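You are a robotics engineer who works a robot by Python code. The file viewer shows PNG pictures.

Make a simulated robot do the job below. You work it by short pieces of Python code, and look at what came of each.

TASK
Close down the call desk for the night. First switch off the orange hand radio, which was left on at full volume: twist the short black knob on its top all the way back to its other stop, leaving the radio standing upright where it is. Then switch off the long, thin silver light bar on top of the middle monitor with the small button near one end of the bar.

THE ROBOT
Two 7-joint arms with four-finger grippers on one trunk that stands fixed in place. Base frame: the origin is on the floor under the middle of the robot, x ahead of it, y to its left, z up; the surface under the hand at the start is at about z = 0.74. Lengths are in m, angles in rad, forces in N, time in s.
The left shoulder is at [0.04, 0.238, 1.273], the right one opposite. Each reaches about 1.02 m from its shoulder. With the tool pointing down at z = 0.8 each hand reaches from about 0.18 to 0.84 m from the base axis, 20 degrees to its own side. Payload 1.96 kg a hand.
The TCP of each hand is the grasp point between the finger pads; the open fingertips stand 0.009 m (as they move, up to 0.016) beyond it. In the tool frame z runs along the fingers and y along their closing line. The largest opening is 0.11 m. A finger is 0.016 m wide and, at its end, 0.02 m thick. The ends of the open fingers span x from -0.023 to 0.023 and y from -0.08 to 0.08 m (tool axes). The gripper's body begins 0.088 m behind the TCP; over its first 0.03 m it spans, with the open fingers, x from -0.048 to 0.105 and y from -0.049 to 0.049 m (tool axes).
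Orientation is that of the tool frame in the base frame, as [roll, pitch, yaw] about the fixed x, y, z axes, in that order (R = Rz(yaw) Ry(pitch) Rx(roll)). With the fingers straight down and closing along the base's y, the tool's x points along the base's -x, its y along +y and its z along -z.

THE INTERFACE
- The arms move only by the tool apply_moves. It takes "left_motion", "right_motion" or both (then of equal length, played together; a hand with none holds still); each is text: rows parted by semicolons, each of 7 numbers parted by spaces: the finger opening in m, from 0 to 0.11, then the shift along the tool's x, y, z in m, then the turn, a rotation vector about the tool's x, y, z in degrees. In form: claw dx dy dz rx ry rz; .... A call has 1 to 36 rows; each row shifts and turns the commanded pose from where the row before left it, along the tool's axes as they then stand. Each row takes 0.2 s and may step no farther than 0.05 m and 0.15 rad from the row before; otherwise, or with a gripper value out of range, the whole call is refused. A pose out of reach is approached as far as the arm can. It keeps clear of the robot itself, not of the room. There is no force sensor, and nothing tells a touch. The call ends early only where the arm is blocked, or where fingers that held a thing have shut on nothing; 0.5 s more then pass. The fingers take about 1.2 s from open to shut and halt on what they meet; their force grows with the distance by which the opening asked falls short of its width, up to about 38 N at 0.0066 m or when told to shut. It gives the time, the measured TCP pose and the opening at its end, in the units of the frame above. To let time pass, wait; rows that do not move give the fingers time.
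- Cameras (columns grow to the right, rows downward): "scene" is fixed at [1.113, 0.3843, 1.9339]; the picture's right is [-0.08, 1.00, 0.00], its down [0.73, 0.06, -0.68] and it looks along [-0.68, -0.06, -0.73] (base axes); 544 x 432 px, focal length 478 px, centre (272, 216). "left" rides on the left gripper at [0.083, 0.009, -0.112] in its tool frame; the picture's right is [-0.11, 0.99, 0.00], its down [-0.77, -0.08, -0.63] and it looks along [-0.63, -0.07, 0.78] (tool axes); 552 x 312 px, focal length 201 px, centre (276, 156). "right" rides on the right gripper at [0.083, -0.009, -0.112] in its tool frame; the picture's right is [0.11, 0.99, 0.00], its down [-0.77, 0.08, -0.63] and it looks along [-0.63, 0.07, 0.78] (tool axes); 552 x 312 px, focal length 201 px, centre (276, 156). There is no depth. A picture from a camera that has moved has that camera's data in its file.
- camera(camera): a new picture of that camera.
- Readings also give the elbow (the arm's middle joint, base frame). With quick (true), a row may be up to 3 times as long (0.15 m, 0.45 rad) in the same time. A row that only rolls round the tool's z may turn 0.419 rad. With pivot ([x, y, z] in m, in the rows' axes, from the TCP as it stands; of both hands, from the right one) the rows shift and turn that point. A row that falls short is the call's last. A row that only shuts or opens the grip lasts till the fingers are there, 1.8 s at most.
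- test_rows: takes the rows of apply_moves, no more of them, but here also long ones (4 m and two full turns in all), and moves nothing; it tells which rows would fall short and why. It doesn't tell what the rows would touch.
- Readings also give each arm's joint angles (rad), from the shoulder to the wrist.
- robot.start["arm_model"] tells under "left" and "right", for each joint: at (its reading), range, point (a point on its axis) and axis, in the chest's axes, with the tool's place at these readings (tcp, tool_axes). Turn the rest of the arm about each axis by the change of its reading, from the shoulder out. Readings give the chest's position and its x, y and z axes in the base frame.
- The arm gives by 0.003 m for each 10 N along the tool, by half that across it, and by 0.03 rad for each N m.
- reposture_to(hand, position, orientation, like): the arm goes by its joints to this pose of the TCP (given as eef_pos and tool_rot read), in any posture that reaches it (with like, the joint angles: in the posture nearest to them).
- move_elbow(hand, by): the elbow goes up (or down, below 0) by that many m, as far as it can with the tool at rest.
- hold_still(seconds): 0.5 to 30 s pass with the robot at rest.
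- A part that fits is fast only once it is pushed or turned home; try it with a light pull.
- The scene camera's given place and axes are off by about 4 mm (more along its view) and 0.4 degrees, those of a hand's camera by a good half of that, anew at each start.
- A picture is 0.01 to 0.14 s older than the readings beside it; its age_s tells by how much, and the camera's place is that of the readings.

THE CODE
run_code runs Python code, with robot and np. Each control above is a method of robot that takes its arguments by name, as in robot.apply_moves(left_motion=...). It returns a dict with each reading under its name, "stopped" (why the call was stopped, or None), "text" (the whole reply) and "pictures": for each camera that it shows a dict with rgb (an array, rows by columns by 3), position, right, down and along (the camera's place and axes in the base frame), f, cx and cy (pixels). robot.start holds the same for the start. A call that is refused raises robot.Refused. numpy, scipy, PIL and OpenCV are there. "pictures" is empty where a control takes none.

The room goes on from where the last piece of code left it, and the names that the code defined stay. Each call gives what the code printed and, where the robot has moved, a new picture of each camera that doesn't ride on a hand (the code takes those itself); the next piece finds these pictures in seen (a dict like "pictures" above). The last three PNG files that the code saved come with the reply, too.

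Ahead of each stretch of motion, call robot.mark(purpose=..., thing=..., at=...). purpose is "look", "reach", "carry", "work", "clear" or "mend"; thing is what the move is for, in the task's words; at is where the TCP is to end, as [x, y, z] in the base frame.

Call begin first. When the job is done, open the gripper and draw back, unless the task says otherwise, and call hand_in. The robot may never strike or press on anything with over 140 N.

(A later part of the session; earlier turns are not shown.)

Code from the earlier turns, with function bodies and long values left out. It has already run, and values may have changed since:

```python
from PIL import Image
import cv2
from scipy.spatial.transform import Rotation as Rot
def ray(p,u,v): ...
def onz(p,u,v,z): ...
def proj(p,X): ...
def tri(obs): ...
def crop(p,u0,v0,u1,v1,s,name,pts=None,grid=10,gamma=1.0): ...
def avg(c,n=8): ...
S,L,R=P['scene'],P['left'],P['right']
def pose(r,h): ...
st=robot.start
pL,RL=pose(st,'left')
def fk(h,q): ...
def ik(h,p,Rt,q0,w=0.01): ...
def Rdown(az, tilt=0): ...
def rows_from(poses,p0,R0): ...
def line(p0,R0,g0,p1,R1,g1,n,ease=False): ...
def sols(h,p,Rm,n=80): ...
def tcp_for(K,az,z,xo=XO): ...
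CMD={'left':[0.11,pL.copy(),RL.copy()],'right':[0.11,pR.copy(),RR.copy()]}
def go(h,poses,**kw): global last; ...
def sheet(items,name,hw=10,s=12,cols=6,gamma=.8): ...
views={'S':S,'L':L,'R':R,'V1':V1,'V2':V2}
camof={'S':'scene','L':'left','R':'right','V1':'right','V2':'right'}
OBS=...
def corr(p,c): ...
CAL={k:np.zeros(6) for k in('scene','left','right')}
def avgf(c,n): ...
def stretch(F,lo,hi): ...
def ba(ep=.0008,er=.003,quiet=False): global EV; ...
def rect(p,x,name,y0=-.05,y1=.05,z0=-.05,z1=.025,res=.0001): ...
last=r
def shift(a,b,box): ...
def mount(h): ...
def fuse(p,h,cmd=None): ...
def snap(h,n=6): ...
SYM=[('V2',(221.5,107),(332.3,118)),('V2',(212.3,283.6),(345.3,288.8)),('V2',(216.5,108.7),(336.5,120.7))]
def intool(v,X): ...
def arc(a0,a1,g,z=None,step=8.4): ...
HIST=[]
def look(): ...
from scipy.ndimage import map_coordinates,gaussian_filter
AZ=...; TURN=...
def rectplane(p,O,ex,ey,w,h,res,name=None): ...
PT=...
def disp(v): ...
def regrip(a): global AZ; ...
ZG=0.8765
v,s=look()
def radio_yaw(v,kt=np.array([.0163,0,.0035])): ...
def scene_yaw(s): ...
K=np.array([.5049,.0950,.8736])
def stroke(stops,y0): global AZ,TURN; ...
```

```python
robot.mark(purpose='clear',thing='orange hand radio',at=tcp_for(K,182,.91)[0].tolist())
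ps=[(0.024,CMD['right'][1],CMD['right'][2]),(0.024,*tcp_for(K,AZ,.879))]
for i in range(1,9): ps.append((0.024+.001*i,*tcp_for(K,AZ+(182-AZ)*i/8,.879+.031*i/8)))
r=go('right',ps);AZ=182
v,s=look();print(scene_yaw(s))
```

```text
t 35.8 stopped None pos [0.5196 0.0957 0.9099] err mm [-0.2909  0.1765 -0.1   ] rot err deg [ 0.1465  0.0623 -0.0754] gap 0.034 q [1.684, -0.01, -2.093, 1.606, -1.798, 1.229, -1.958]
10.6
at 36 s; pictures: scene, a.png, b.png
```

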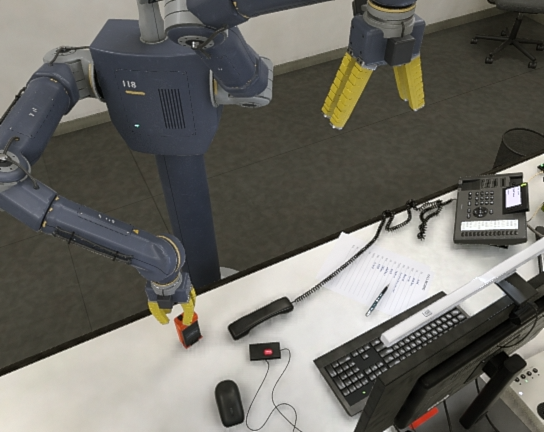

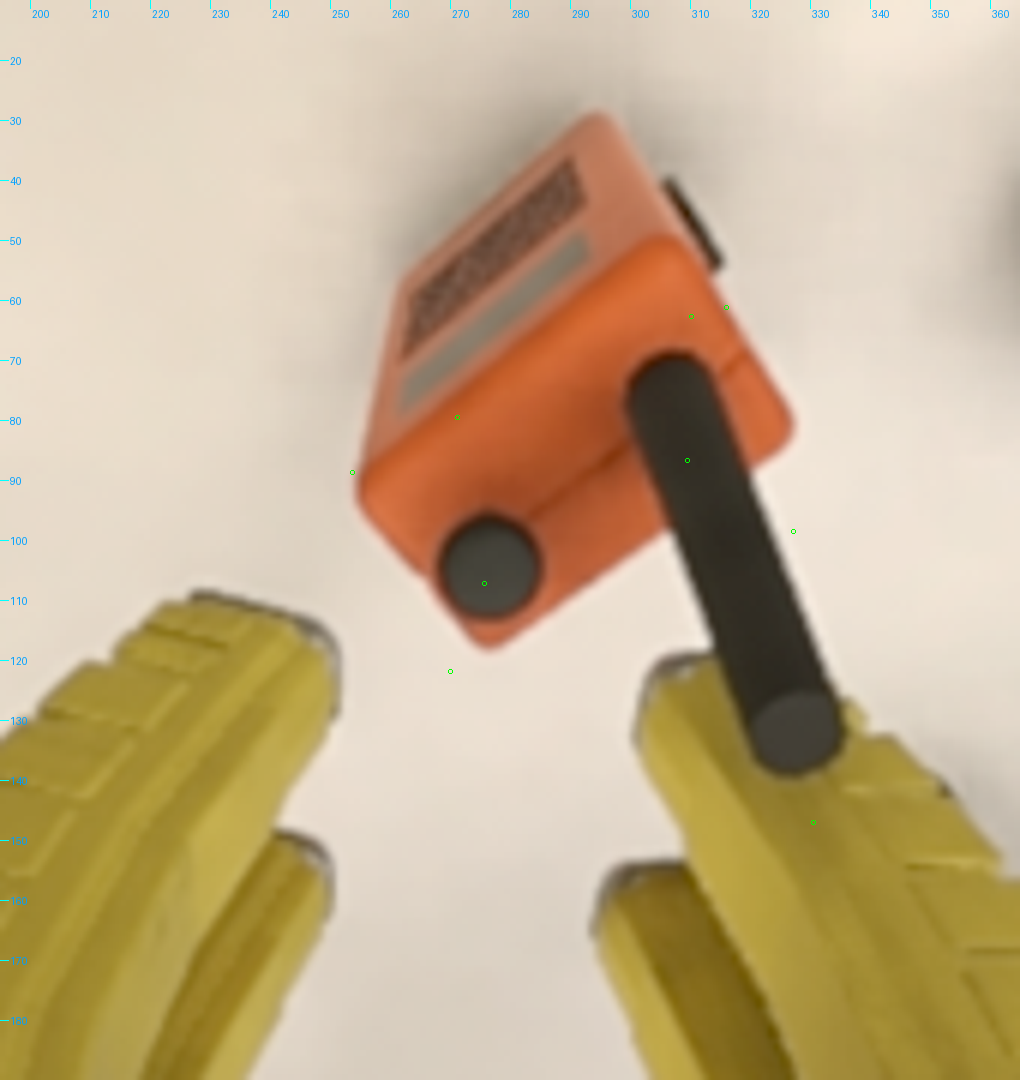

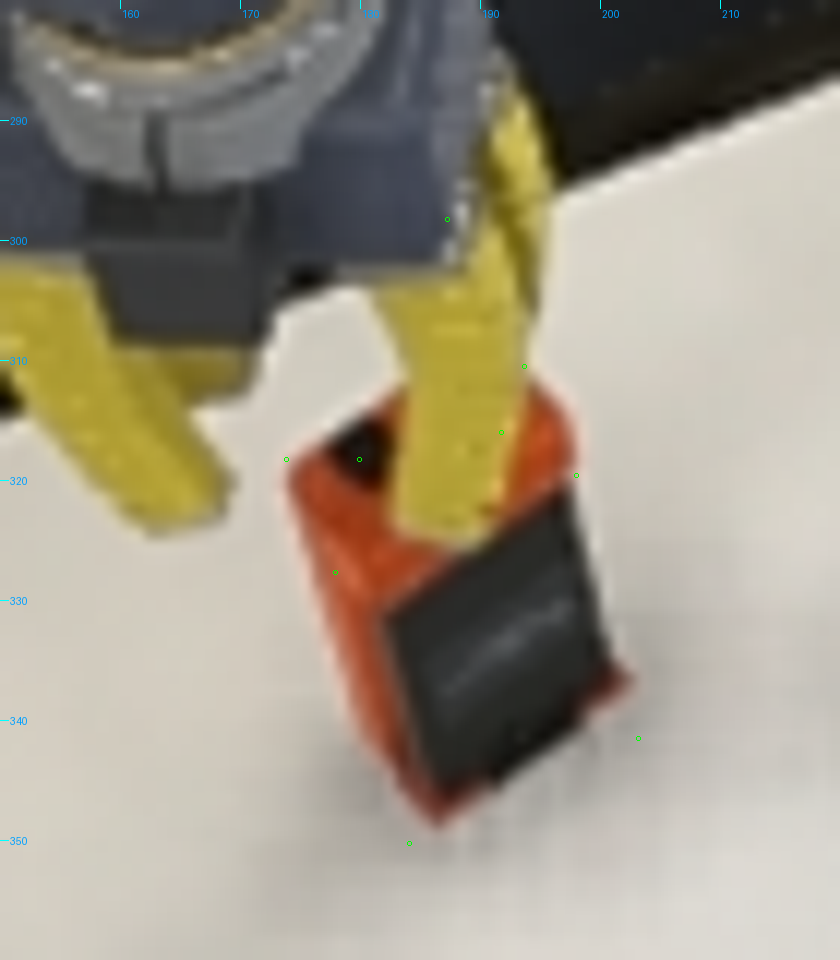

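```python
Sc=corr(S,CAL['scene']);Lc=corr(L,CAL['left'])
print('monitor top corner',tri([(Sc,380.5,377),(Lc,249.5,171.5)]))
B=PT['button'].copy();print(B)
RB=Rdown(216,-12)@Rot.from_euler('x',-12,degrees=True).as_matrix()
TIP=np.array([.0194,-.016,.011])
pB=B+[0,0,.05]-RB@TIP
N=10
lp=[]
for i,(g,p,Rm) in enumerate(line(pL,RL,.11,pB,RB,0,N,True)):
    s=(i+1)/N
    lp.append((max(0,.11*(1-(i+1)/6)),p+[0,0,.03*np.sin(np.pi*s)],Rm))
c=CMD['right'];rp=[]
for i in range(1,N+1):
    s=i/N;s=.5*s+.5*(3*s*s-2*s**3);w=max(0,(s-.4)/.6)
    rp.append((c[0]+(0.11-c[0])*min(1,w*1.3),c[1]+np.array([0,-.07*w*w,.17*s]),c[2]))
print(robot.test_rows(left_motion=rows_from(lp+[(0,pB-[0,0,.055],RB)],pL,RL),right_motion=rows_from(rp+rp[-1:],c[1],c[2]))['text'])
q=np.array(st['left_joint angles'])
for g,p,Rm in lp:
    q,e=ik('left',p,Rm,q);print(p,np.round(q,2),round(e,3),fk('left',q)[2][3])
```

```text
monitor top corner (array([0.7739, 0.522 , 1.2053]), [array([-1.4, -0.1]), array([0.7, 0.3])])
[0.6674 0.6036 1.2348]
every row is in reach
[0.4814 0.4976 1.4923] [ 2.33 -0.15  1.51  1.26 -0.08  2.46  1.39] 0.0 [0.3591 0.2021 1.58  ]
[0.4993 0.5095 1.4837] [ 2.29 -0.13  1.48  1.22 -0.02  2.45  1.42] 0.0 [0.3728 0.212  1.5662]
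[0.521  0.5238 1.4699] [ 2.23 -0.11  1.43  1.18  0.07  2.43  1.46] 0.0 [0.3893 0.2234 1.5471]
[0.5451 0.5397 1.4515] [ 2.16 -0.08  1.38  1.14  0.17  2.41  1.52] 0.0 [0.4068 0.2363 1.5235]
[0.5704 0.5564 1.429 ] [ 2.08 -0.04  1.33  1.09  0.28  2.38  1.59] 0.0 [0.4234 0.2504 1.4967]
[0.5958 0.5731 1.4037] [ 2.   -0.01  1.28  1.05  0.4   2.34  1.66] 0.0 [0.4378 0.2652 1.4685]
[0.6199 0.589  1.3766] [1.93 0.03 1.23 1.   0.52 2.3  1.75] 0.0 [0.449  0.2801 1.4407]
[0.6415 0.6033 1.3496] [1.87 0.06 1.19 0.95 0.63 2.26 1.85] 0.0 [0.4568 0.2942 1.4153]
[0.6595 0.6152 1.3243] [1.82 0.09 1.16 0.9  0.72 2.21 1.94] 0.0 [0.4616 0.3063 1.3939]
[0.6726 0.6238 1.3026] [1.78 0.11 1.14 0.86 0.8  2.16 2.01] 0.0 [0.4646 0.315  1.3772]
at 36 s; pictures: scene
```

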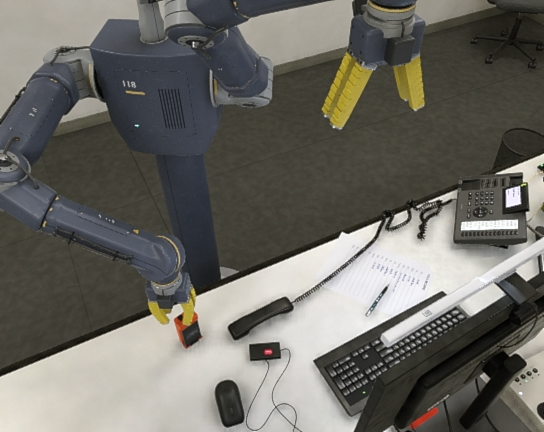

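```python
robot.mark(purpose='clear',thing='orange hand radio',at=rp[-1][1].tolist())
r=go('right',rp);VR=snap('right')
robot.mark(purpose='reach',thing='small button on the silver light bar',at=(B-RB@TIP).tolist())
r=go('left',lp);W1=snap('left',12);T1=avg('scene',12);VR1=avg('right',6)
Wc=corr(W1,CAL['left']);Tc=corr(T1,CAL['scene'])
tips=[W1['tcp']+W1['R']@(TIP*[a,b,1]) for a in(1,-1) for b in(1,-1)]
crop(W1,0,0,552,312,3,'a.png',[proj(Wc,X) for X in [B]+tips],grid=20)
crop(W1,215,55,325,145,11,'b.png',[proj(Wc,X) for X in [B]+tips],grid=5)
crop(T1,400,235,500,330,11,'c.png',[proj(Tc,X) for X in [B]+tips],grid=5)
```

```text
t 38.3 stopped None pos [0.5185 0.0237 1.0816] err mm [-1.3909 -1.8235  1.6   ] rot err deg [ 0.1445  0.1196 -0.0754] gap 0.1099 q [1.962, 0.19, -1.981, 1.798, -1.637, 1.395, -2.112]
t 40.8 stopped None pos [0.6718 0.6256 1.3017] err mm [-0.753   1.7665 -0.948 ] rot err deg [ 0.1641  0.3618 -0.1981] gap 0.0 q [1.761, 0.12, 1.098, 0.855, 0.817, 2.201, 1.984]
at 41 s; pictures: scene, a.png, b.png, c.png
```

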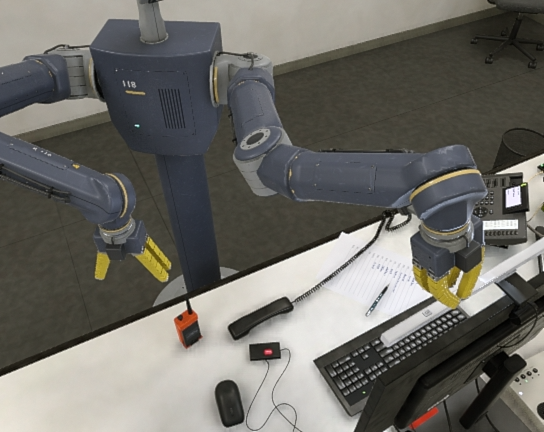

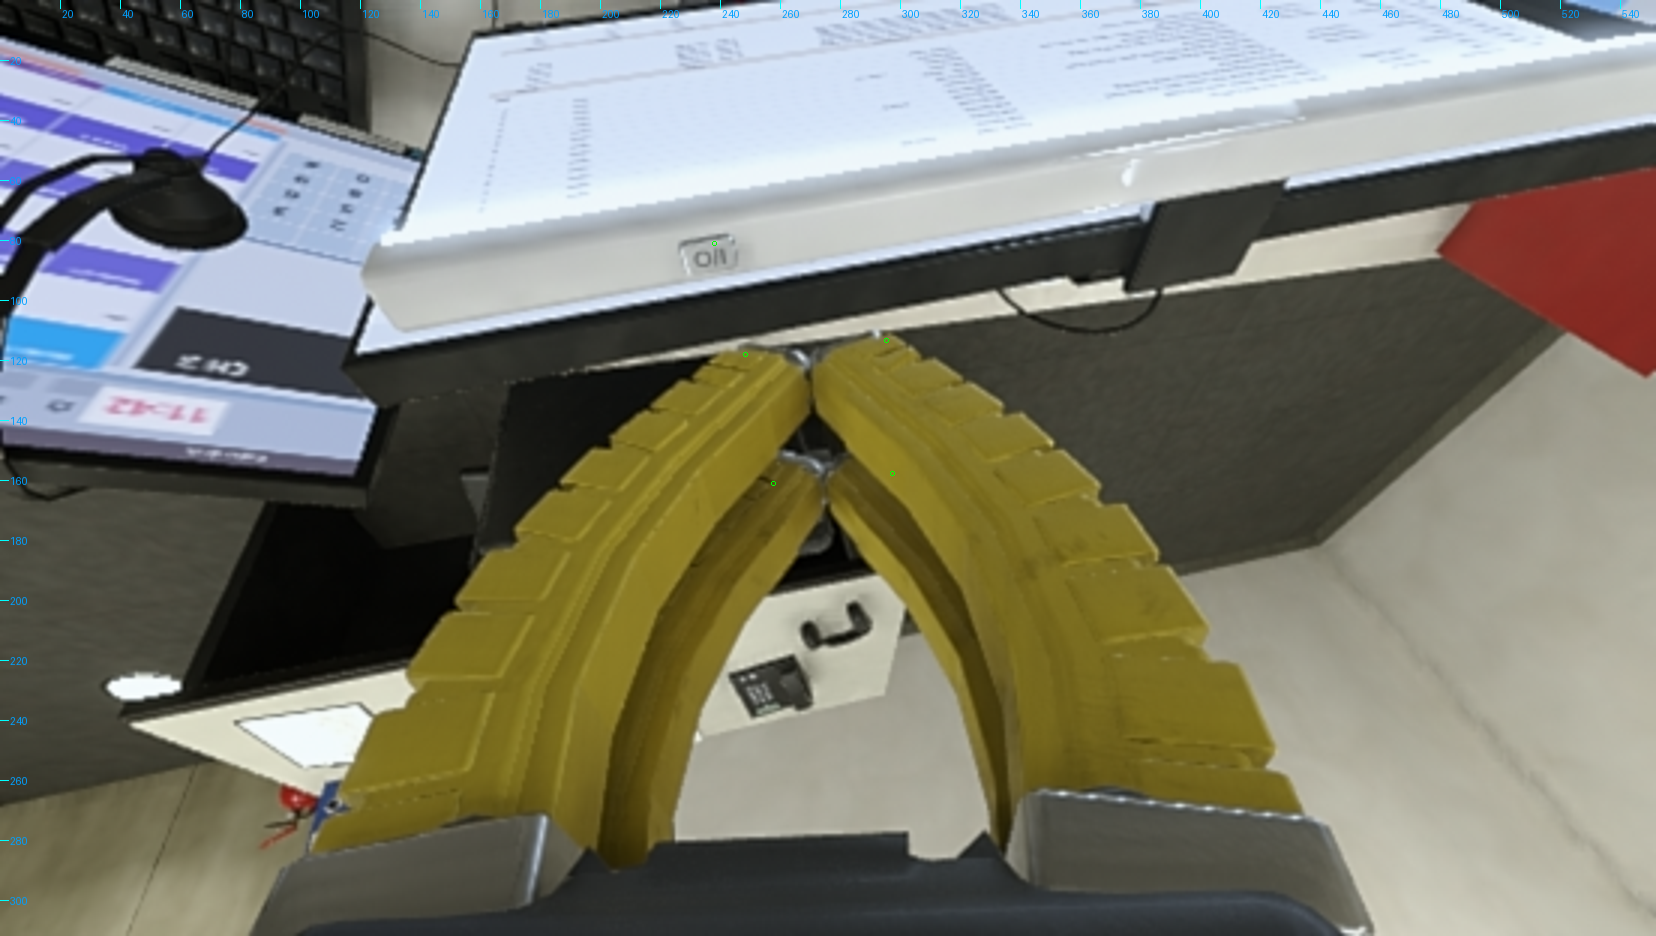

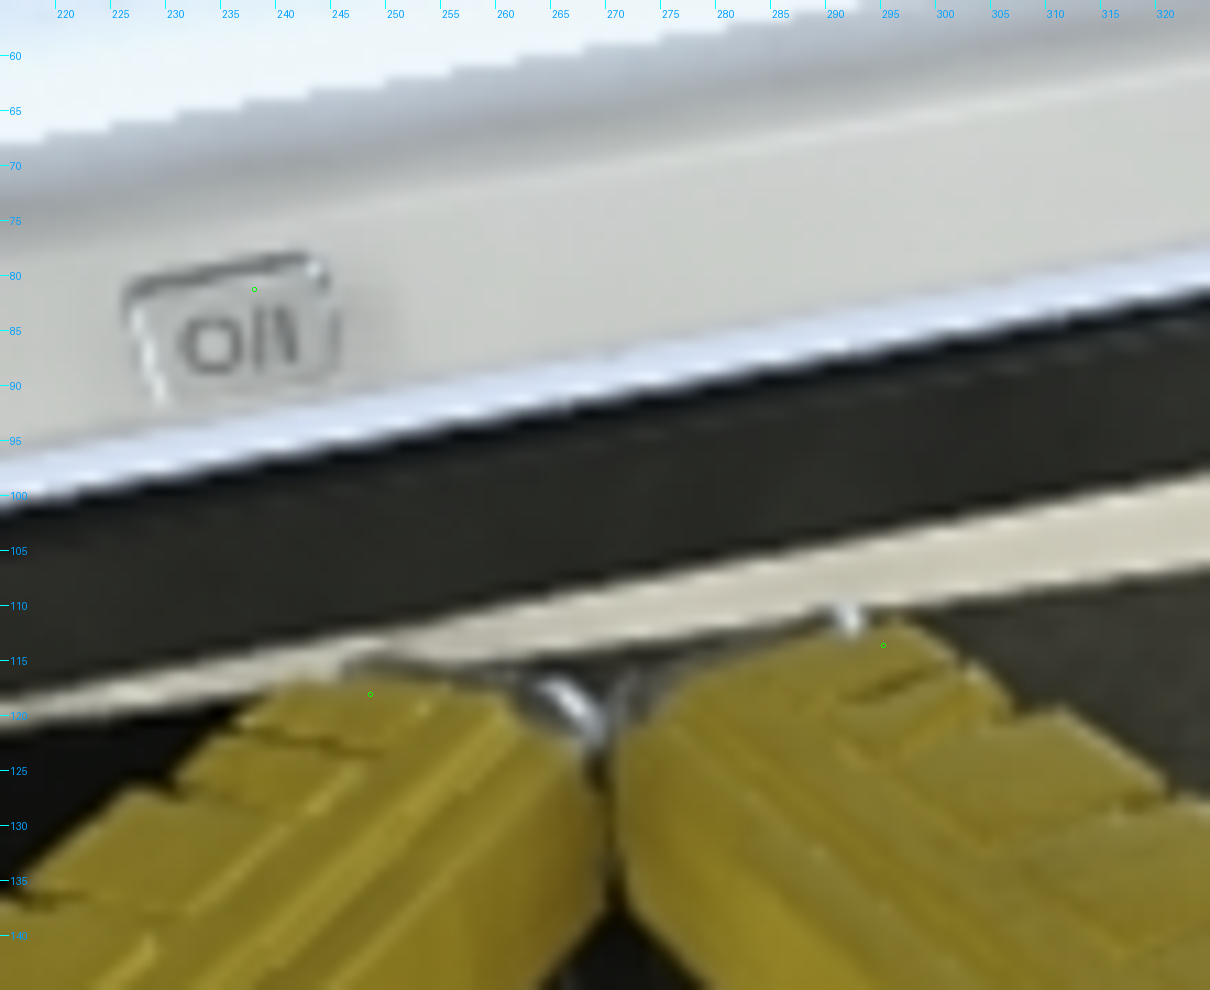

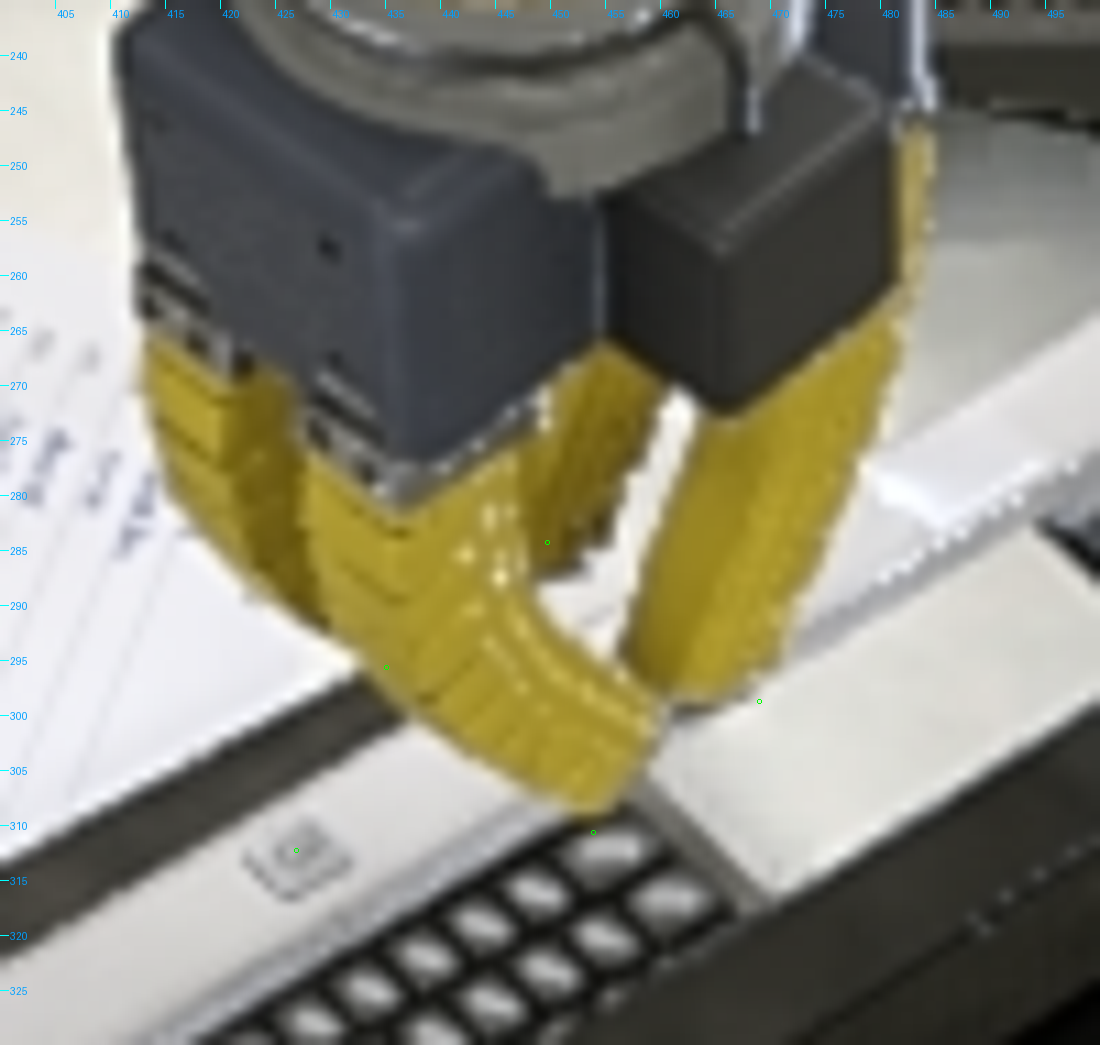

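```python
crop(W1,100,65,170,145,12,'a.png',[proj(Wc,PT[k]) for k in('be1','be2')],grid=5)
crop(W1,360,25,445,105,11,'b.png',grid=5)
crop(S,370,265,544,395,7,'c.png',grid=10,gamma=.6)
```

```text
at 41 s; pictures: a.png, b.png, c.png
```

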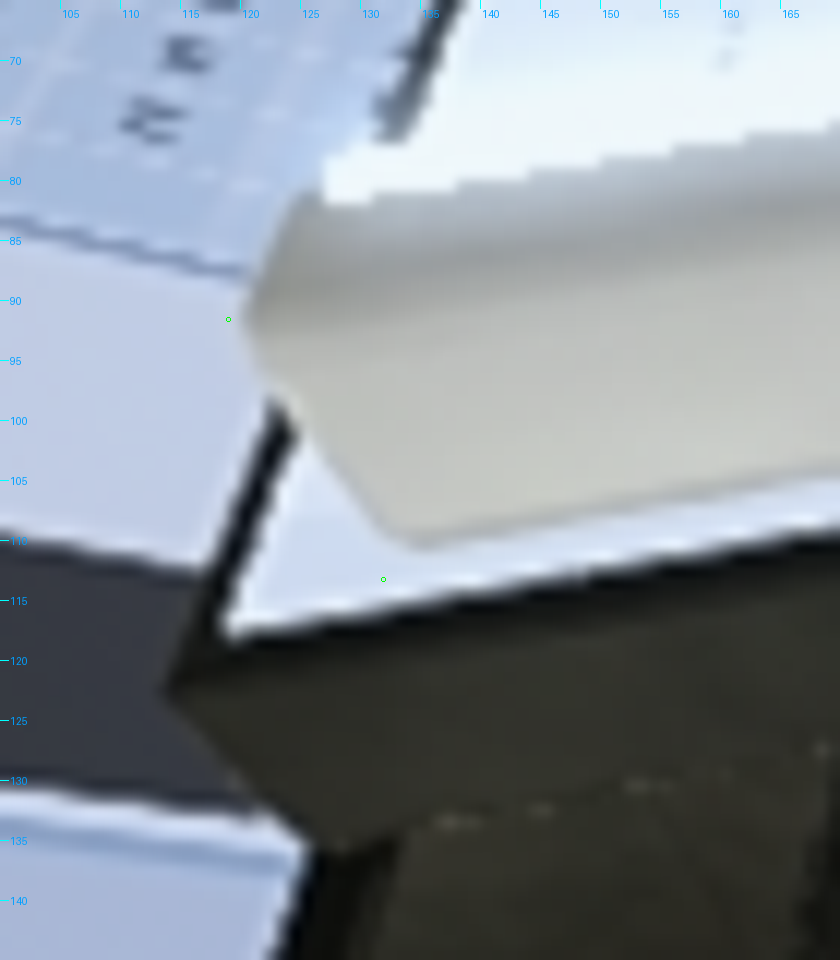

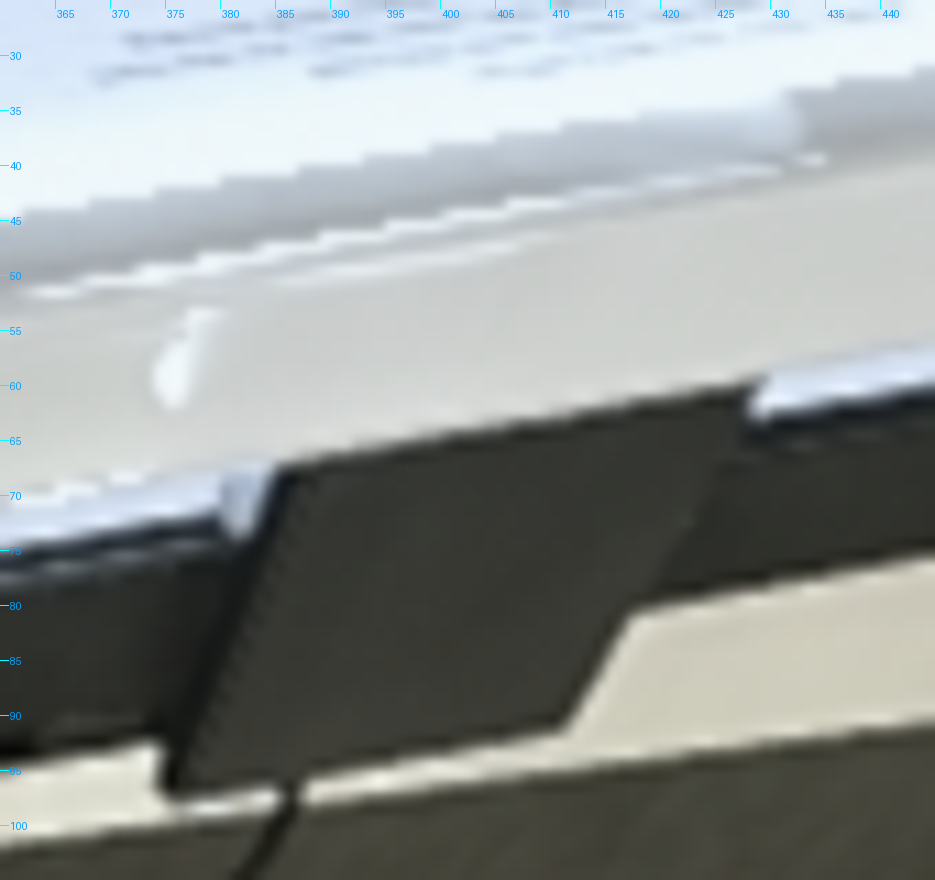

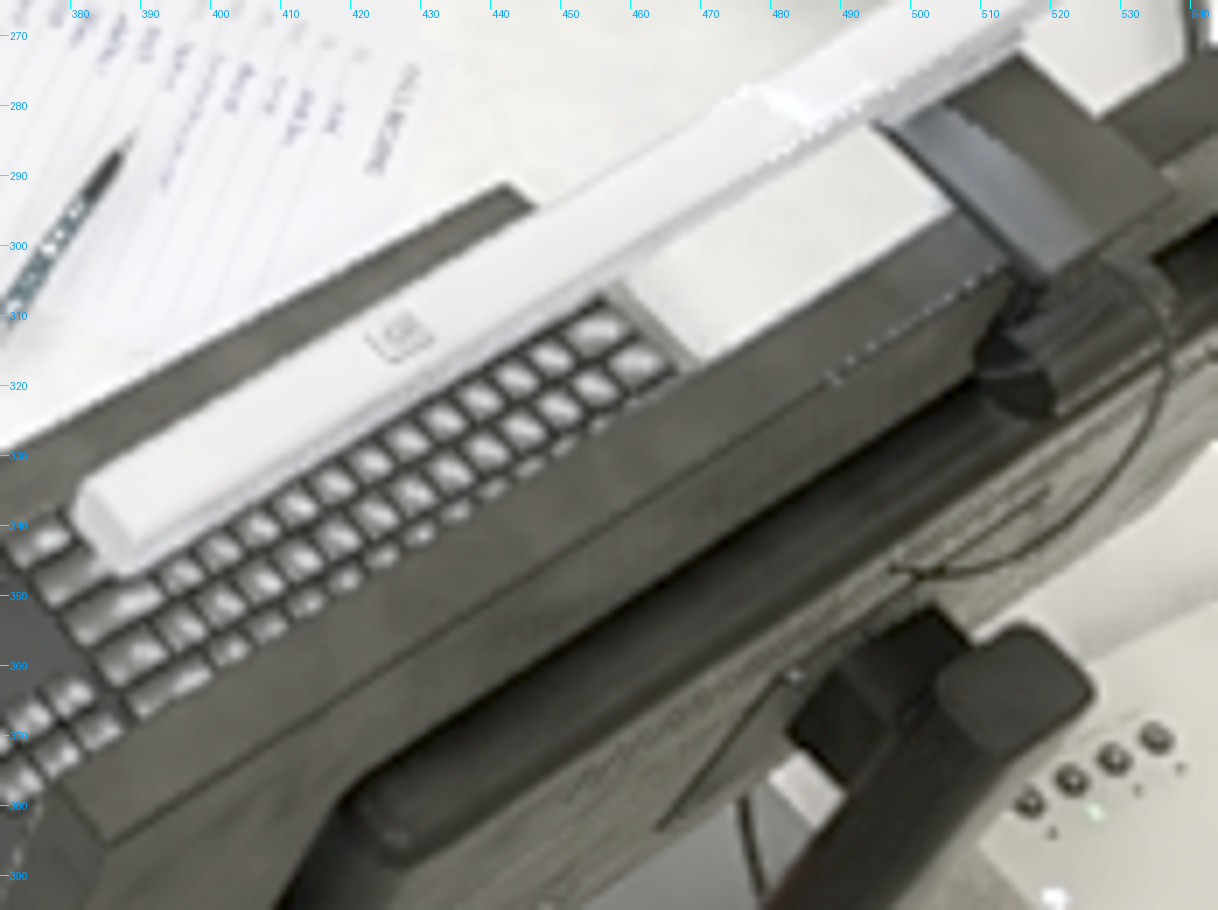

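```python
views['W1']=W1;camof['W1']='left'
OBS['button']={'S':(427.2,312.0),'L':(293.0,158.9),'W1':(237.0,85.9)}
OBS['be1']={'S':(381.8,333.5),'L':(257,163.3),'W1':(120.5,92.6)}
OBS['be2']={'S':(389.3,342.3),'L':(258.7,169.0),'W1':(133,110.8)}
OBS['mo1']={'S':(378.3,377),'W1':(113.5,122.5)}
OBS['mo2']={'S':(385,386),'W1':(127.3,136.5)}
OBS['cl1']={'S':(539,292.3),'W1':(411.5,91.7)}
SYM=SYM[:3]+[('W1',(246.5,114.6),(293.5,109.8)),('W1',(240.6,116.8),(297.3,111.0)),('W1',(195.6,282.6),(328,277))]
PT=ba(.0007,.002)
Wc=corr(W1,CAL['left'])
def onx(p,u,v,x):
    o,d=ray(p,u,v);o=p['R'].T@(o-p['tcp']);d=p['R'].T@d;return o+d*(x-o[0])/d[0]
for x in(.0185,.0194,.0205,.022):print(x,onx(Wc,247,114.6,x),onx(Wc,293,109.8,x))
print('button in tool',intool('W1',PT['button']))
rect(Wc,.02,'a.png')
```

```text
scene [-0.8156  3.5519 -2.5742 -4.3031 -1.9221  3.845 ] [2.1739 2.8056 2.8818 2.3896 2.1651 2.6347]
left [ 2.0265 -0.1125 -0.8854  0.6449  1.3175  0.3631] [0.4951 1.6809 1.675  2.5807 2.6134 2.3968]
right [ 1.1581 -0.8073 -1.4081 -1.4159  0.8585 -0.0943] [0.3428 1.3644 1.7536 1.9442 1.9101 2.0766]
kbA [0.5306 0.4385 0.7485] [1.4 1.3 3.9] [[-0.0, 0.1], [-0.2, 0.2], [0.5, -0.2]]
paper [0.0658 0.5243 0.7459] [3.6 2.6 4.6] [[0.0, 0.1], [-0.0, 0.0]]
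kbLED [0.6123 0.5669 0.7638] [1.5 1.5 4. ] [[0.0, -0.1], [0.1, -0.2], [-0.3, 0.2]]
red [0.5218 0.3195 0.7601] [1.2 1.1 3.6] [[-0.0, 0.0], [-0.0, 0.0], [0.0, -0.0]]
kbB [0.2801 0.814  0.75  ] [2.8 3.2 5.1] [[0.1, -0.1], [-0.2, -0.0]]
bolt [-0.0548 -0.117   0.1693] [22.1  9.6 35.9] [[-0.1, -0.0], [-0.1, 0.0], [0.0, -0.1]]
knob [0.5051 0.0947 0.8727] [0.4 0.5 2.4] [[0.0, -0.1], [-0.0, 0.2], [-0.1, -0.1], [0.1, -0.2], [-0.1, 0.0], [-0.1, -0.0], [0.0, 0.0]]
anttop [0.4894 0.1198 0.943 ] [0.4 0.6 2.1] [[-0.0, 0.2], [-0.1, -0.1], [0.2, 0.2], [0.0, -0.0], [0.1, 0.0], [0.2, -0.0]]
antbase [0.4892 0.1203 0.8606] [0.4 0.5 2.4] [[0.3, 0.1], [0.1, 0.1], [0.2, -0.1], [-0.0, 0.2], [-0.2, -0.0], [-0.1, 0.1], [-0.0, -0.1]]
c1 [0.4981 0.0754 0.8582] [0.7 0.8 3.1] [[-0.1, -0.2], [0.1, -0.3], [-0.2, -0.0]]
c2 [0.4704 0.1212 0.8568] [0.9 0.8 3.6] [[-0.6, -0.5], [0.2, -0.6], [0.3, -0.4]]
c3 [0.4974 0.1381 0.859 ] [0.7 0.7 3.1] [[0.1, -0.1], [0.1, -0.0], [-0.0, 0.0]]
c4 [0.5254 0.0924 0.8611] [0.6 0.8 3. ] [[0.5, 0.4], [0.1, 0.3], [-0.1, 0.3]]
button [0.6699 0.6054 1.2364] [1.4 1.1 2.3] [[0.2, 0.0], [-0.2, 0.4], [-0.0, -0.2]]
be1 [0.7142 0.5277 1.2324] [1.4 1.  2.1] [[0.3, 0.1], [-0.1, 0.1], [-0.1, -0.1]]
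be2 [0.729  0.5373 1.2324] [1.4 1.  2.1] [[-0.4, -0.1], [0.3, -0.5], [0.1, 0.2]]
mic [0.8877 0.3976 0.9751] [3.2 1.9 4.5] [[-0.0, 0.1], [0.0, -0.1]]
m1 [ 0.965  -0.0607  1.1575] [3.9 1.9 3.7] [[0.0, -0.1], [-0.0, 0.1]]
stem [0.5048 0.0942 0.858 ] [0.7 1.2 3.4] [[0.0, -0.0], [-0.0, -0.0]]
b3 [0.4975 0.139  0.745 ] [0.7 0.7 3.7] [[0.1, -0.0], [-0.0, 0.2], [-0.0, 0.0], [0.1, -0.1]]
b4 [0.5265 0.0919 0.743 ] [0.6 0.8 3.4] [[-0.1, 0.1], [-0.2, 0.1], [-0.1, 0.1], [0.1, -0.0]]
mo1 [0.775  0.5201 1.2026] [1.5 1.1 2.2] [[-1.3, -0.1], [0.3, 0.2]]
mo2 [0.7895 0.5325 1.2037] [1.5 1.1 2.2] [[0.8, 0.1], [-0.3, -0.2]]
cl1 [0.5972 0.8175 1.2121] [1.6 2.7 2.9] [[-0.1, 0.1], [0.1, 0.0]]
L [-0.1 -0.   0.1  0.1 -0.4  0.2]
R [ 0.3  0.  -0.1  0.2  1.1  0.3]
V1 [ 0.5  0.2  0.2 -1.1  0.8 -0.2]
V2 [-0.   0.1  0.2 -0.2 -0.4  0.5]
V3 [ 0.4 -0.1 -0.1  0.7  0.5  0.3]
VA [ 0.3 -0.1 -0.2 -0.2 -0.3 -0.4]
V5 [ 0.1 -0.2 -0.1  0.2  0.   0. ]
W1 [ 0.2 -0.  -0.2  0.1  0.7 -0.2]
sym [[ 0.022   0.0379  0.012 ]
 [ 0.0217  0.0187 -0.092 ]
 [ 0.0214  0.0407  0.01  ]
 [ 0.0199  0.0165  0.0155]
 [ 0.0224  0.0189  0.0082]
 [ 0.0211  0.019  -0.0904]]
0.0185 [ 0.0185 -0.0166  0.0182] [0.0185 0.0164 0.0186]
0.0194 [ 0.0194 -0.0162  0.0163] [0.0194 0.0164 0.0168]
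0.0205 [ 0.0205 -0.0158  0.0141] [0.0205 0.0163 0.0145]
0.022 [ 0.022  -0.0151  0.0111] [0.022  0.0161 0.0115]
button in tool [ 0.0267 -0.0279  0.0569]
at 41 s; pictures: a.png
```

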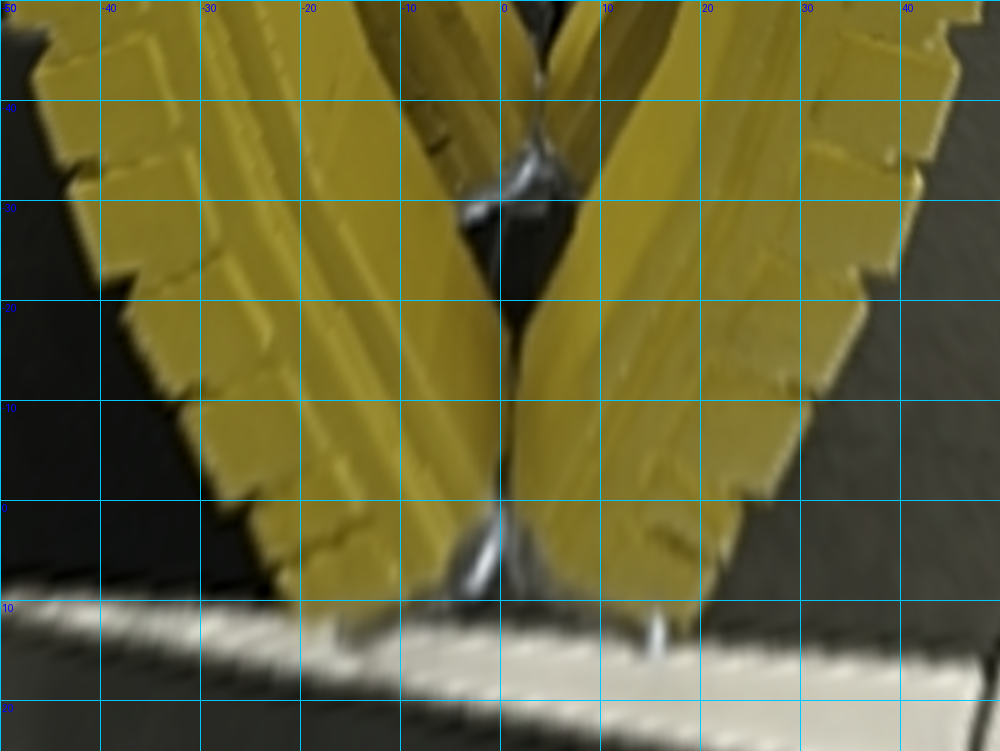

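```python
TIP=np.array([.0192,-.0163,.014]);B=PT['button'].copy()
dw=W1['R']@(intool('W1',B)-TIP);print(dw)
c=CMD['left'];pC=c[1]+dw   # commanded TCP at first touch
robot.mark(purpose='reach',thing='small button on the silver light bar',at=pC.tolist())
r=go('left',line(c[1],c[2],0,pC+[0,0,.008],RB,0,4,True));W2=snap('left',12);T2=avg('scene',8)
Wc=corr(W2,CAL['left']);tp=W2['tcp']+W2['R']@TIP
crop(W2,205,70,305,145,12,'a.png',[proj(Wc,X) for X in [B,tp,tp-[0,0,.008]]],grid=5)
```

```text
[ 0.0028 -0.0008 -0.045 ]
t 41.9 stopped None pos [0.6759 0.6247 1.2637] err mm [ 0.5892  1.6253 -1.9552] rot err deg [ 0.0157  0.184  -0.1307] gap 0.0 q [1.693, 0.094, 1.098, 0.93, 0.881, 2.159, 1.988]
at 42 s; pictures: scene, a.png
```

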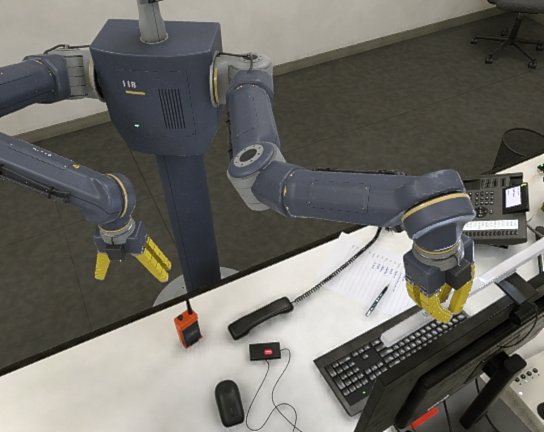

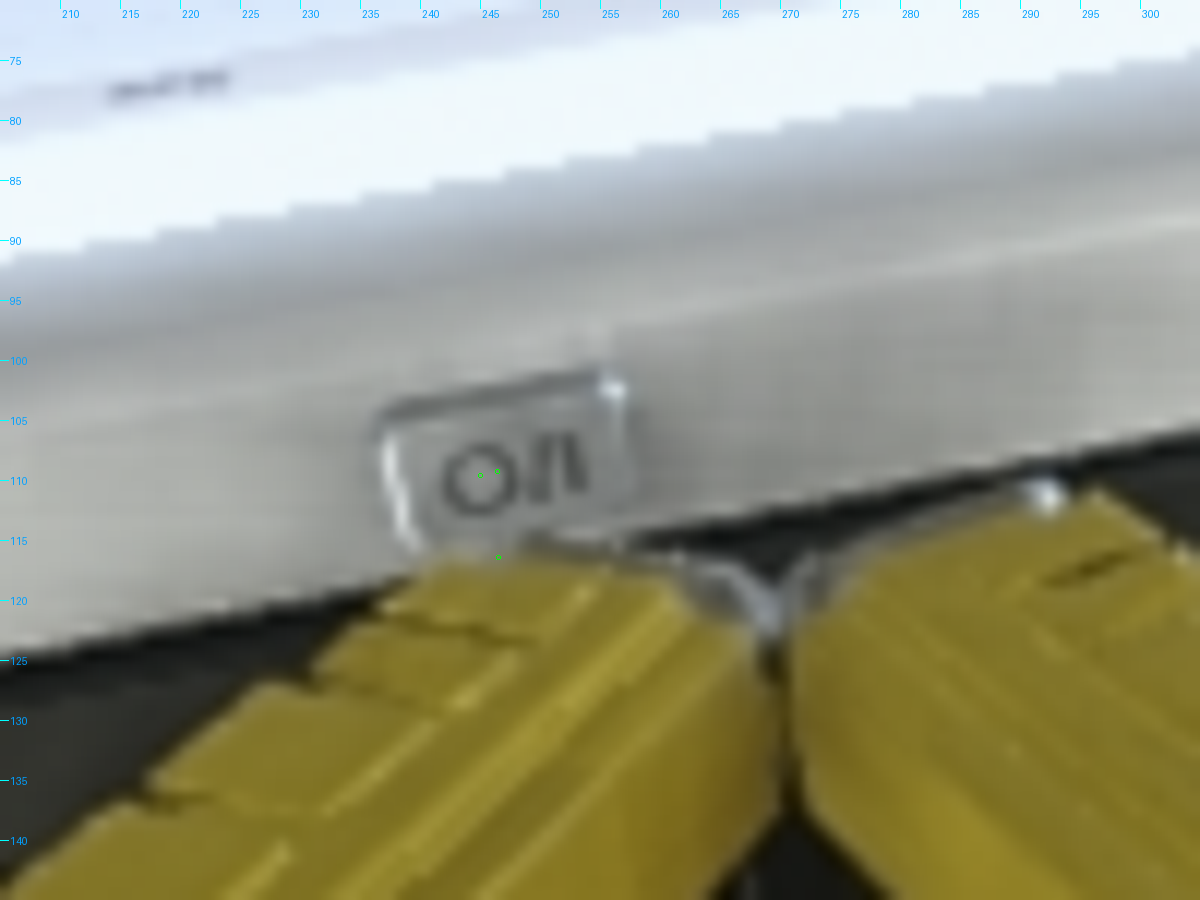

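```python
ey=np.array([np.cos(np.radians(126)),np.sin(np.radians(126)),0])
pC=pC+ey*.0015
robot.mark(purpose='work',thing='small button on the silver light bar',at=(pC-[0,0,.004]).tolist())
r=go('left',[(0,pC+[0,0,z],RB) for z in(.003,-.001,-.004)]);W3=snap('left',8);T3=avg('scene',8)
crop(W3,205,70,305,145,10,'a.png',grid=5)
Image.fromarray(np.vstack([W2['rgb'][:170],W3['rgb'][:170]])).resize((1380,850),Image.BICUBIC).save('b.png')
```

```text
t 42.8 stopped None pos [0.6749 0.6273 1.255 ] err mm [0.4708 3.0118 1.3448] rot err deg [ 0.0157  0.184  -0.1307] gap 0.0 q [1.676, 0.094, 1.1, 0.944, 0.901, 2.147, 1.988]
at 43 s; pictures: scene, a.png, b.png
```

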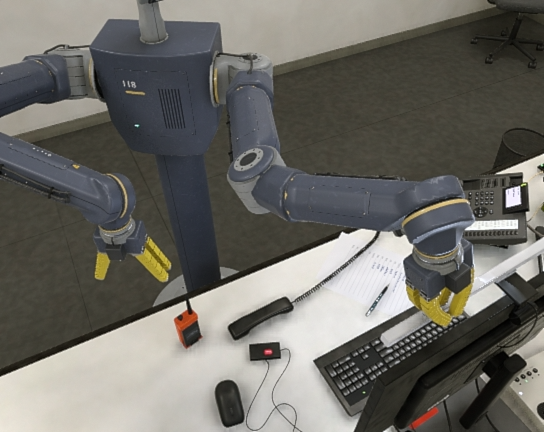

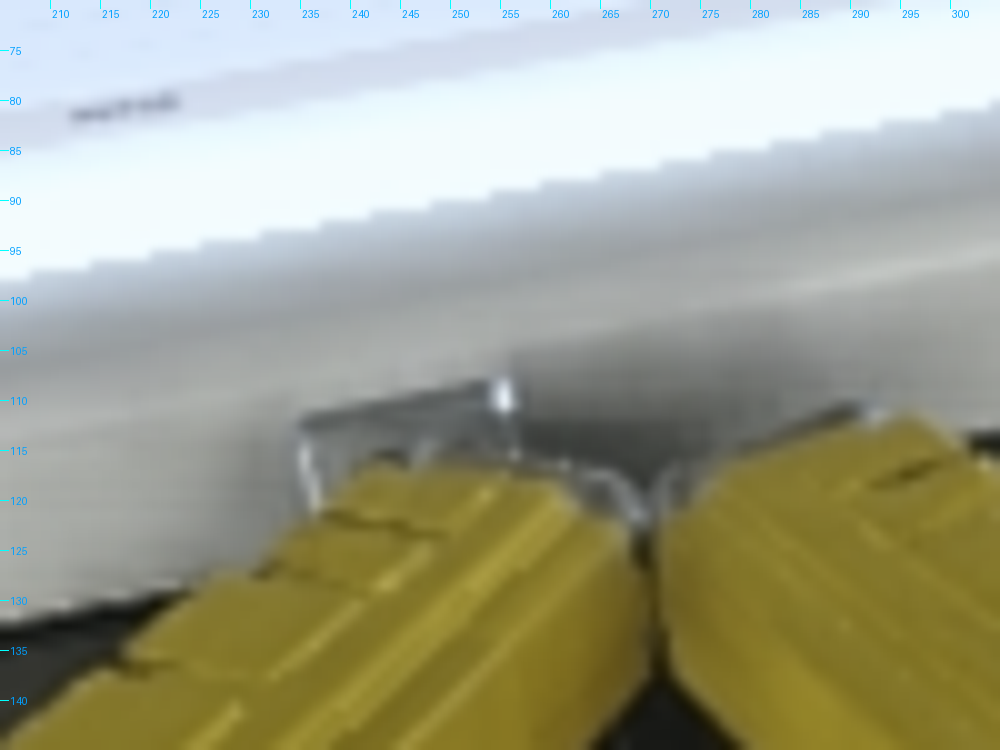

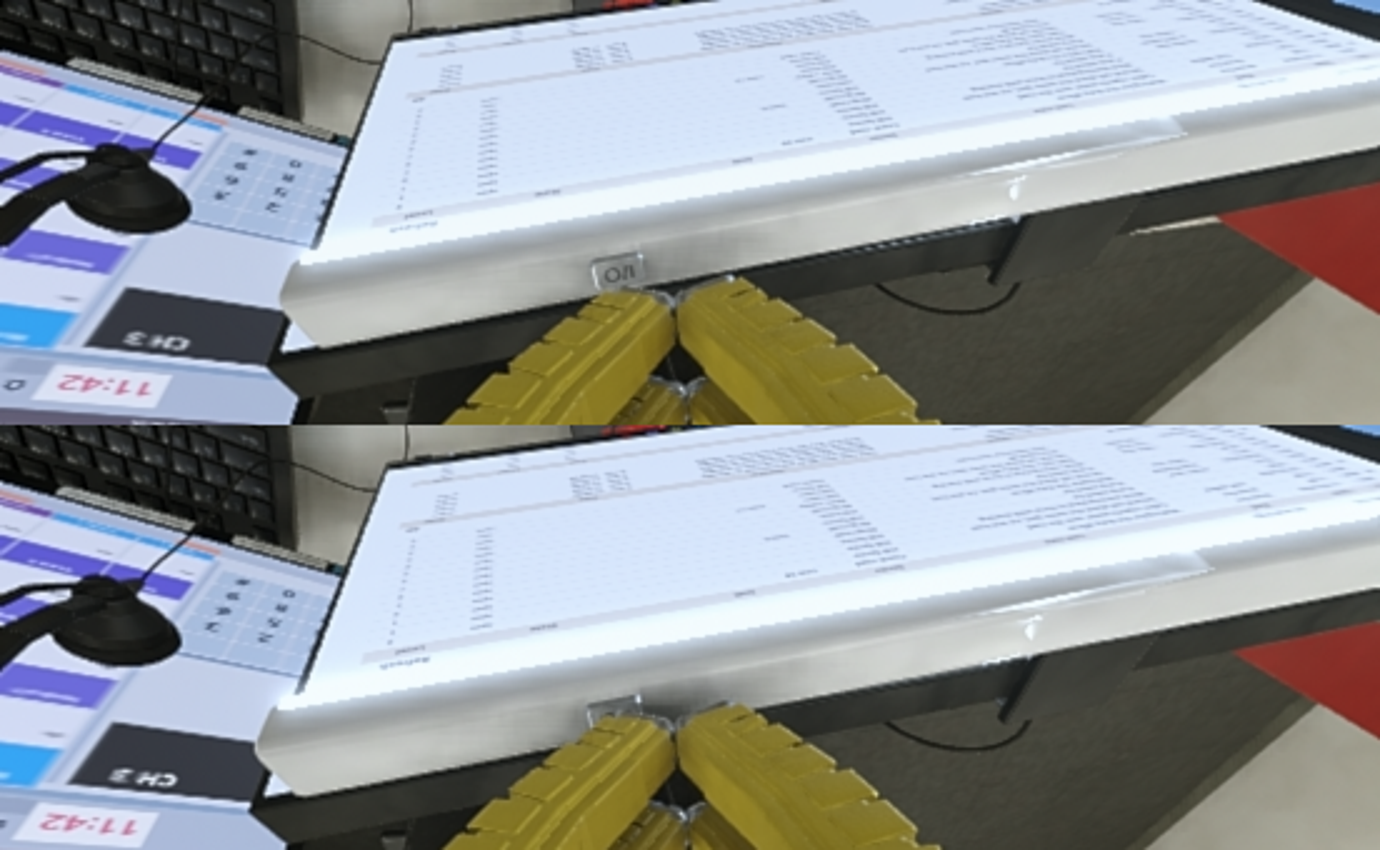

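```python
print(fk('left',[1.761, 0.12, 1.098, 0.855, 0.817, 2.201, 1.984])[0],fk('left',[1.693, 0.094, 1.098, 0.93, 0.881, 2.159, 1.988])[0],fk('left',last['left_joint angles'])[0])
print(W1['tcp'],W2['tcp'],W3['tcp'])
print('bar end shift in scene',shift(T2,T3,(376,326,402,350)),shift(S,T3,(376,326,402,350)))
W3b=snap('left',20)
def prof(p,u0,u1,v0):
    g=p['rgb'].astype(float).mean(2);us=np.arange(u0,u1,.5);ts=np.arange(-22,10,.25)
    return ts+v0,np.array([map_coordinates(g,[v0+t-(us-246)*.168-.5,us-.5],order=3).mean() for t in ts])
import matplotlib
```

```text
[0.6725 0.6256 1.3012] [0.6754 0.6231 1.2651] [0.6752 0.6254 1.2548]
[0.6722 0.6254 1.3019] [0.6756 0.6242 1.2646] [0.6752 0.6259 1.2543]
bar end shift in scene [-0.0261  0.0248] [-0.2071  0.2758]
Traceback (most recent call last):
  File "code36", line 9, in <module>
    import matplotlib
ModuleNotFoundError: No module named 'matplotlib'
at 43 s; pictures: none, as the robot has not moved
```

```python
for p,v0,uc in((W2,103,246),(W3,110,244.5)):
    t,a=prof(p,uc-6,uc+6,v0);t,b=prof(p,205,228,v0)
    print(np.c_[t,a,b][::2].round(1).T.tolist())
a=stretch(W2['rgb'].astype(float),40,220)[92:122,226:266];b=stretch(W3b['rgb'].astype(float),40,220)[99:129,224:264]
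Image.fromarray(np.hstack([a,b])).resize((1600,600),Image.BICUBIC).save('a.png')
```

```text
[[81.0, 81.5, 82.0, 82.5, 83.0, 83.5, 84.0, 84.5, 85.0, 85.5, 86.0, 86.5, 87.0, 87.5, 88.0, 88.5, 89.0, 89.5, 90.0, 90.5, 91.0, 91.5, 92.0, 92.5, 93.0, 93.5, 94.0, 94.5, 95.0, 95.5, 96.0, 96.5, 97.0, 97.5, 98.0, 98.5, 99.0, 99.5, 100.0, 100.5, 101.0, 101.5, 102.0, 102.5, 103.0, 103.5, 104.0, 104.5, 105.0, 105.5, 106.0, 106.5, 107.0, 107.5, 108.0, 108.5, 109.0, 109.5, 110.0, 110.5, 111.0, 111.5, 112.0, 112.5], [246.9, 247.0, 247.0, 246.8, 247.2, 248.0, 244.7, 232.7, 216.0, 204.1, 199.0, 196.3, 193.1, 189.3, 185.2, 181.0, 176.8, 172.9, 169.6, 166.9, 164.8, 163.0, 161.3, 160.2, 160.4, 161.8, 163.4, 164.5, 165.6, 166.8, 168.3, 170.1, 172.0, 173.9, 175.8, 177.3, 177.1, 174.7, 172.4, 172.5, 171.7, 161.2, 139.0, 117.3, 108.4, 113.7, 126.7, 137.4, 139.5, 136.8, 134.9, 131.2, 123.1, 115.6, 113.5, 114.8, 116.5, 117.0, 115.6, 112.7, 109.5, 106.4, 105.3, 111.1], [247.1, 247.2, 247.1, 247.0, 247.3, 248.0, 245.9, 235.9, 220.3, 207.6, 201.3, 197.9, 194.2, 189.8, 185.3, 181.0, 177.2, 173.7, 170.4, 167.5, 164.9, 162.4, 159.9, 157.8, 157.0, 158.0, 159.9, 161.7, 163.4, 165.0, 166.7, 168.6, 170.8, 173.4, 176.2, 178.8, 179.8, 178.2, 175.0, 172.5, 172.1, 173.2, 174.0, 174.1, 174.0, 174.1, 174.3, 174.7, 174.9, 174.9, 175.0, 175.4, 175.9, 176.3, 176.4, 176.4, 176.3, 176.2, 175.8, 175.0, 173.8, 172.6, 171.1, 169.5]]
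[[88.0, 88.5, 89.0, 89.5, 90.0, 90.5, 91.0, 91.5, 92.0, 92.5, 93.0, 93.5, 94.0, 94.5, 95.0, 95.5, 96.0, 96.5, 97.0, 97.5, 98.0, 98.5, 99.0, 99.5, 100.0, 100.5, 101.0, 101.5, 102.0, 102.5, 103.0, 103.5, 104.0, 104.5, 105.0, 105.5, 106.0, 106.5, 107.0, 107.5, 108.0, 108.5, 109.0, 109.5, 110.0, 110.5, 111.0, 111.5, 112.0, 112.5, 113.0, 113.5, 114.0, 114.5, 115.0, 115.5, 116.0, 116.5, 117.0, 117.5, 118.0, 118.5, 119.0, 119.5], [249.4, 249.4, 249.3, 250.0, 249.0, 241.3, 226.9, 213.9, 206.7, 202.8, 198.8, 194.3, 190.1, 186.3, 182.9, 179.7, 176.3, 172.8, 169.5, 166.5, 164.2, 162.1, 160.4, 159.5, 159.7, 160.9, 162.7, 164.4, 165.9, 167.2, 168.4, 169.5, 170.5, 171.7, 172.9, 173.8, 173.7, 172.2, 169.6, 167.6, 167.8, 165.9, 153.5, 129.3, 105.5, 94.3, 94.8, 98.7, 100.9, 102.1, 103.9, 106.6, 108.0, 105.8, 101.6, 99.8, 101.4, 104.3, 106.8, 107.1, 105.2, 103.4, 102.7, 101.4], [249.4, 249.5, 249.3, 249.7, 250.1, 246.2, 234.3, 219.0, 208.3, 203.3, 199.7, 195.6, 191.1, 186.6, 182.3, 178.3, 174.4, 170.9, 167.9, 165.3, 163.1, 161.1, 159.1, 157.5, 156.9, 157.7, 159.3, 161.1, 162.9, 164.6, 166.2, 167.7, 169.0, 170.4, 172.2, 174.5, 176.5, 176.8, 174.7, 171.2, 168.3, 167.2, 167.4, 167.4, 166.6, 165.4, 164.4, 163.7, 163.3, 163.1, 163.0, 162.7, 162.3, 162.1, 162.0, 162.0, 161.9, 161.5, 161.1, 160.7, 160.0, 159.0, 157.8, 156.6]]
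at 43 s; pictures: a.png
```

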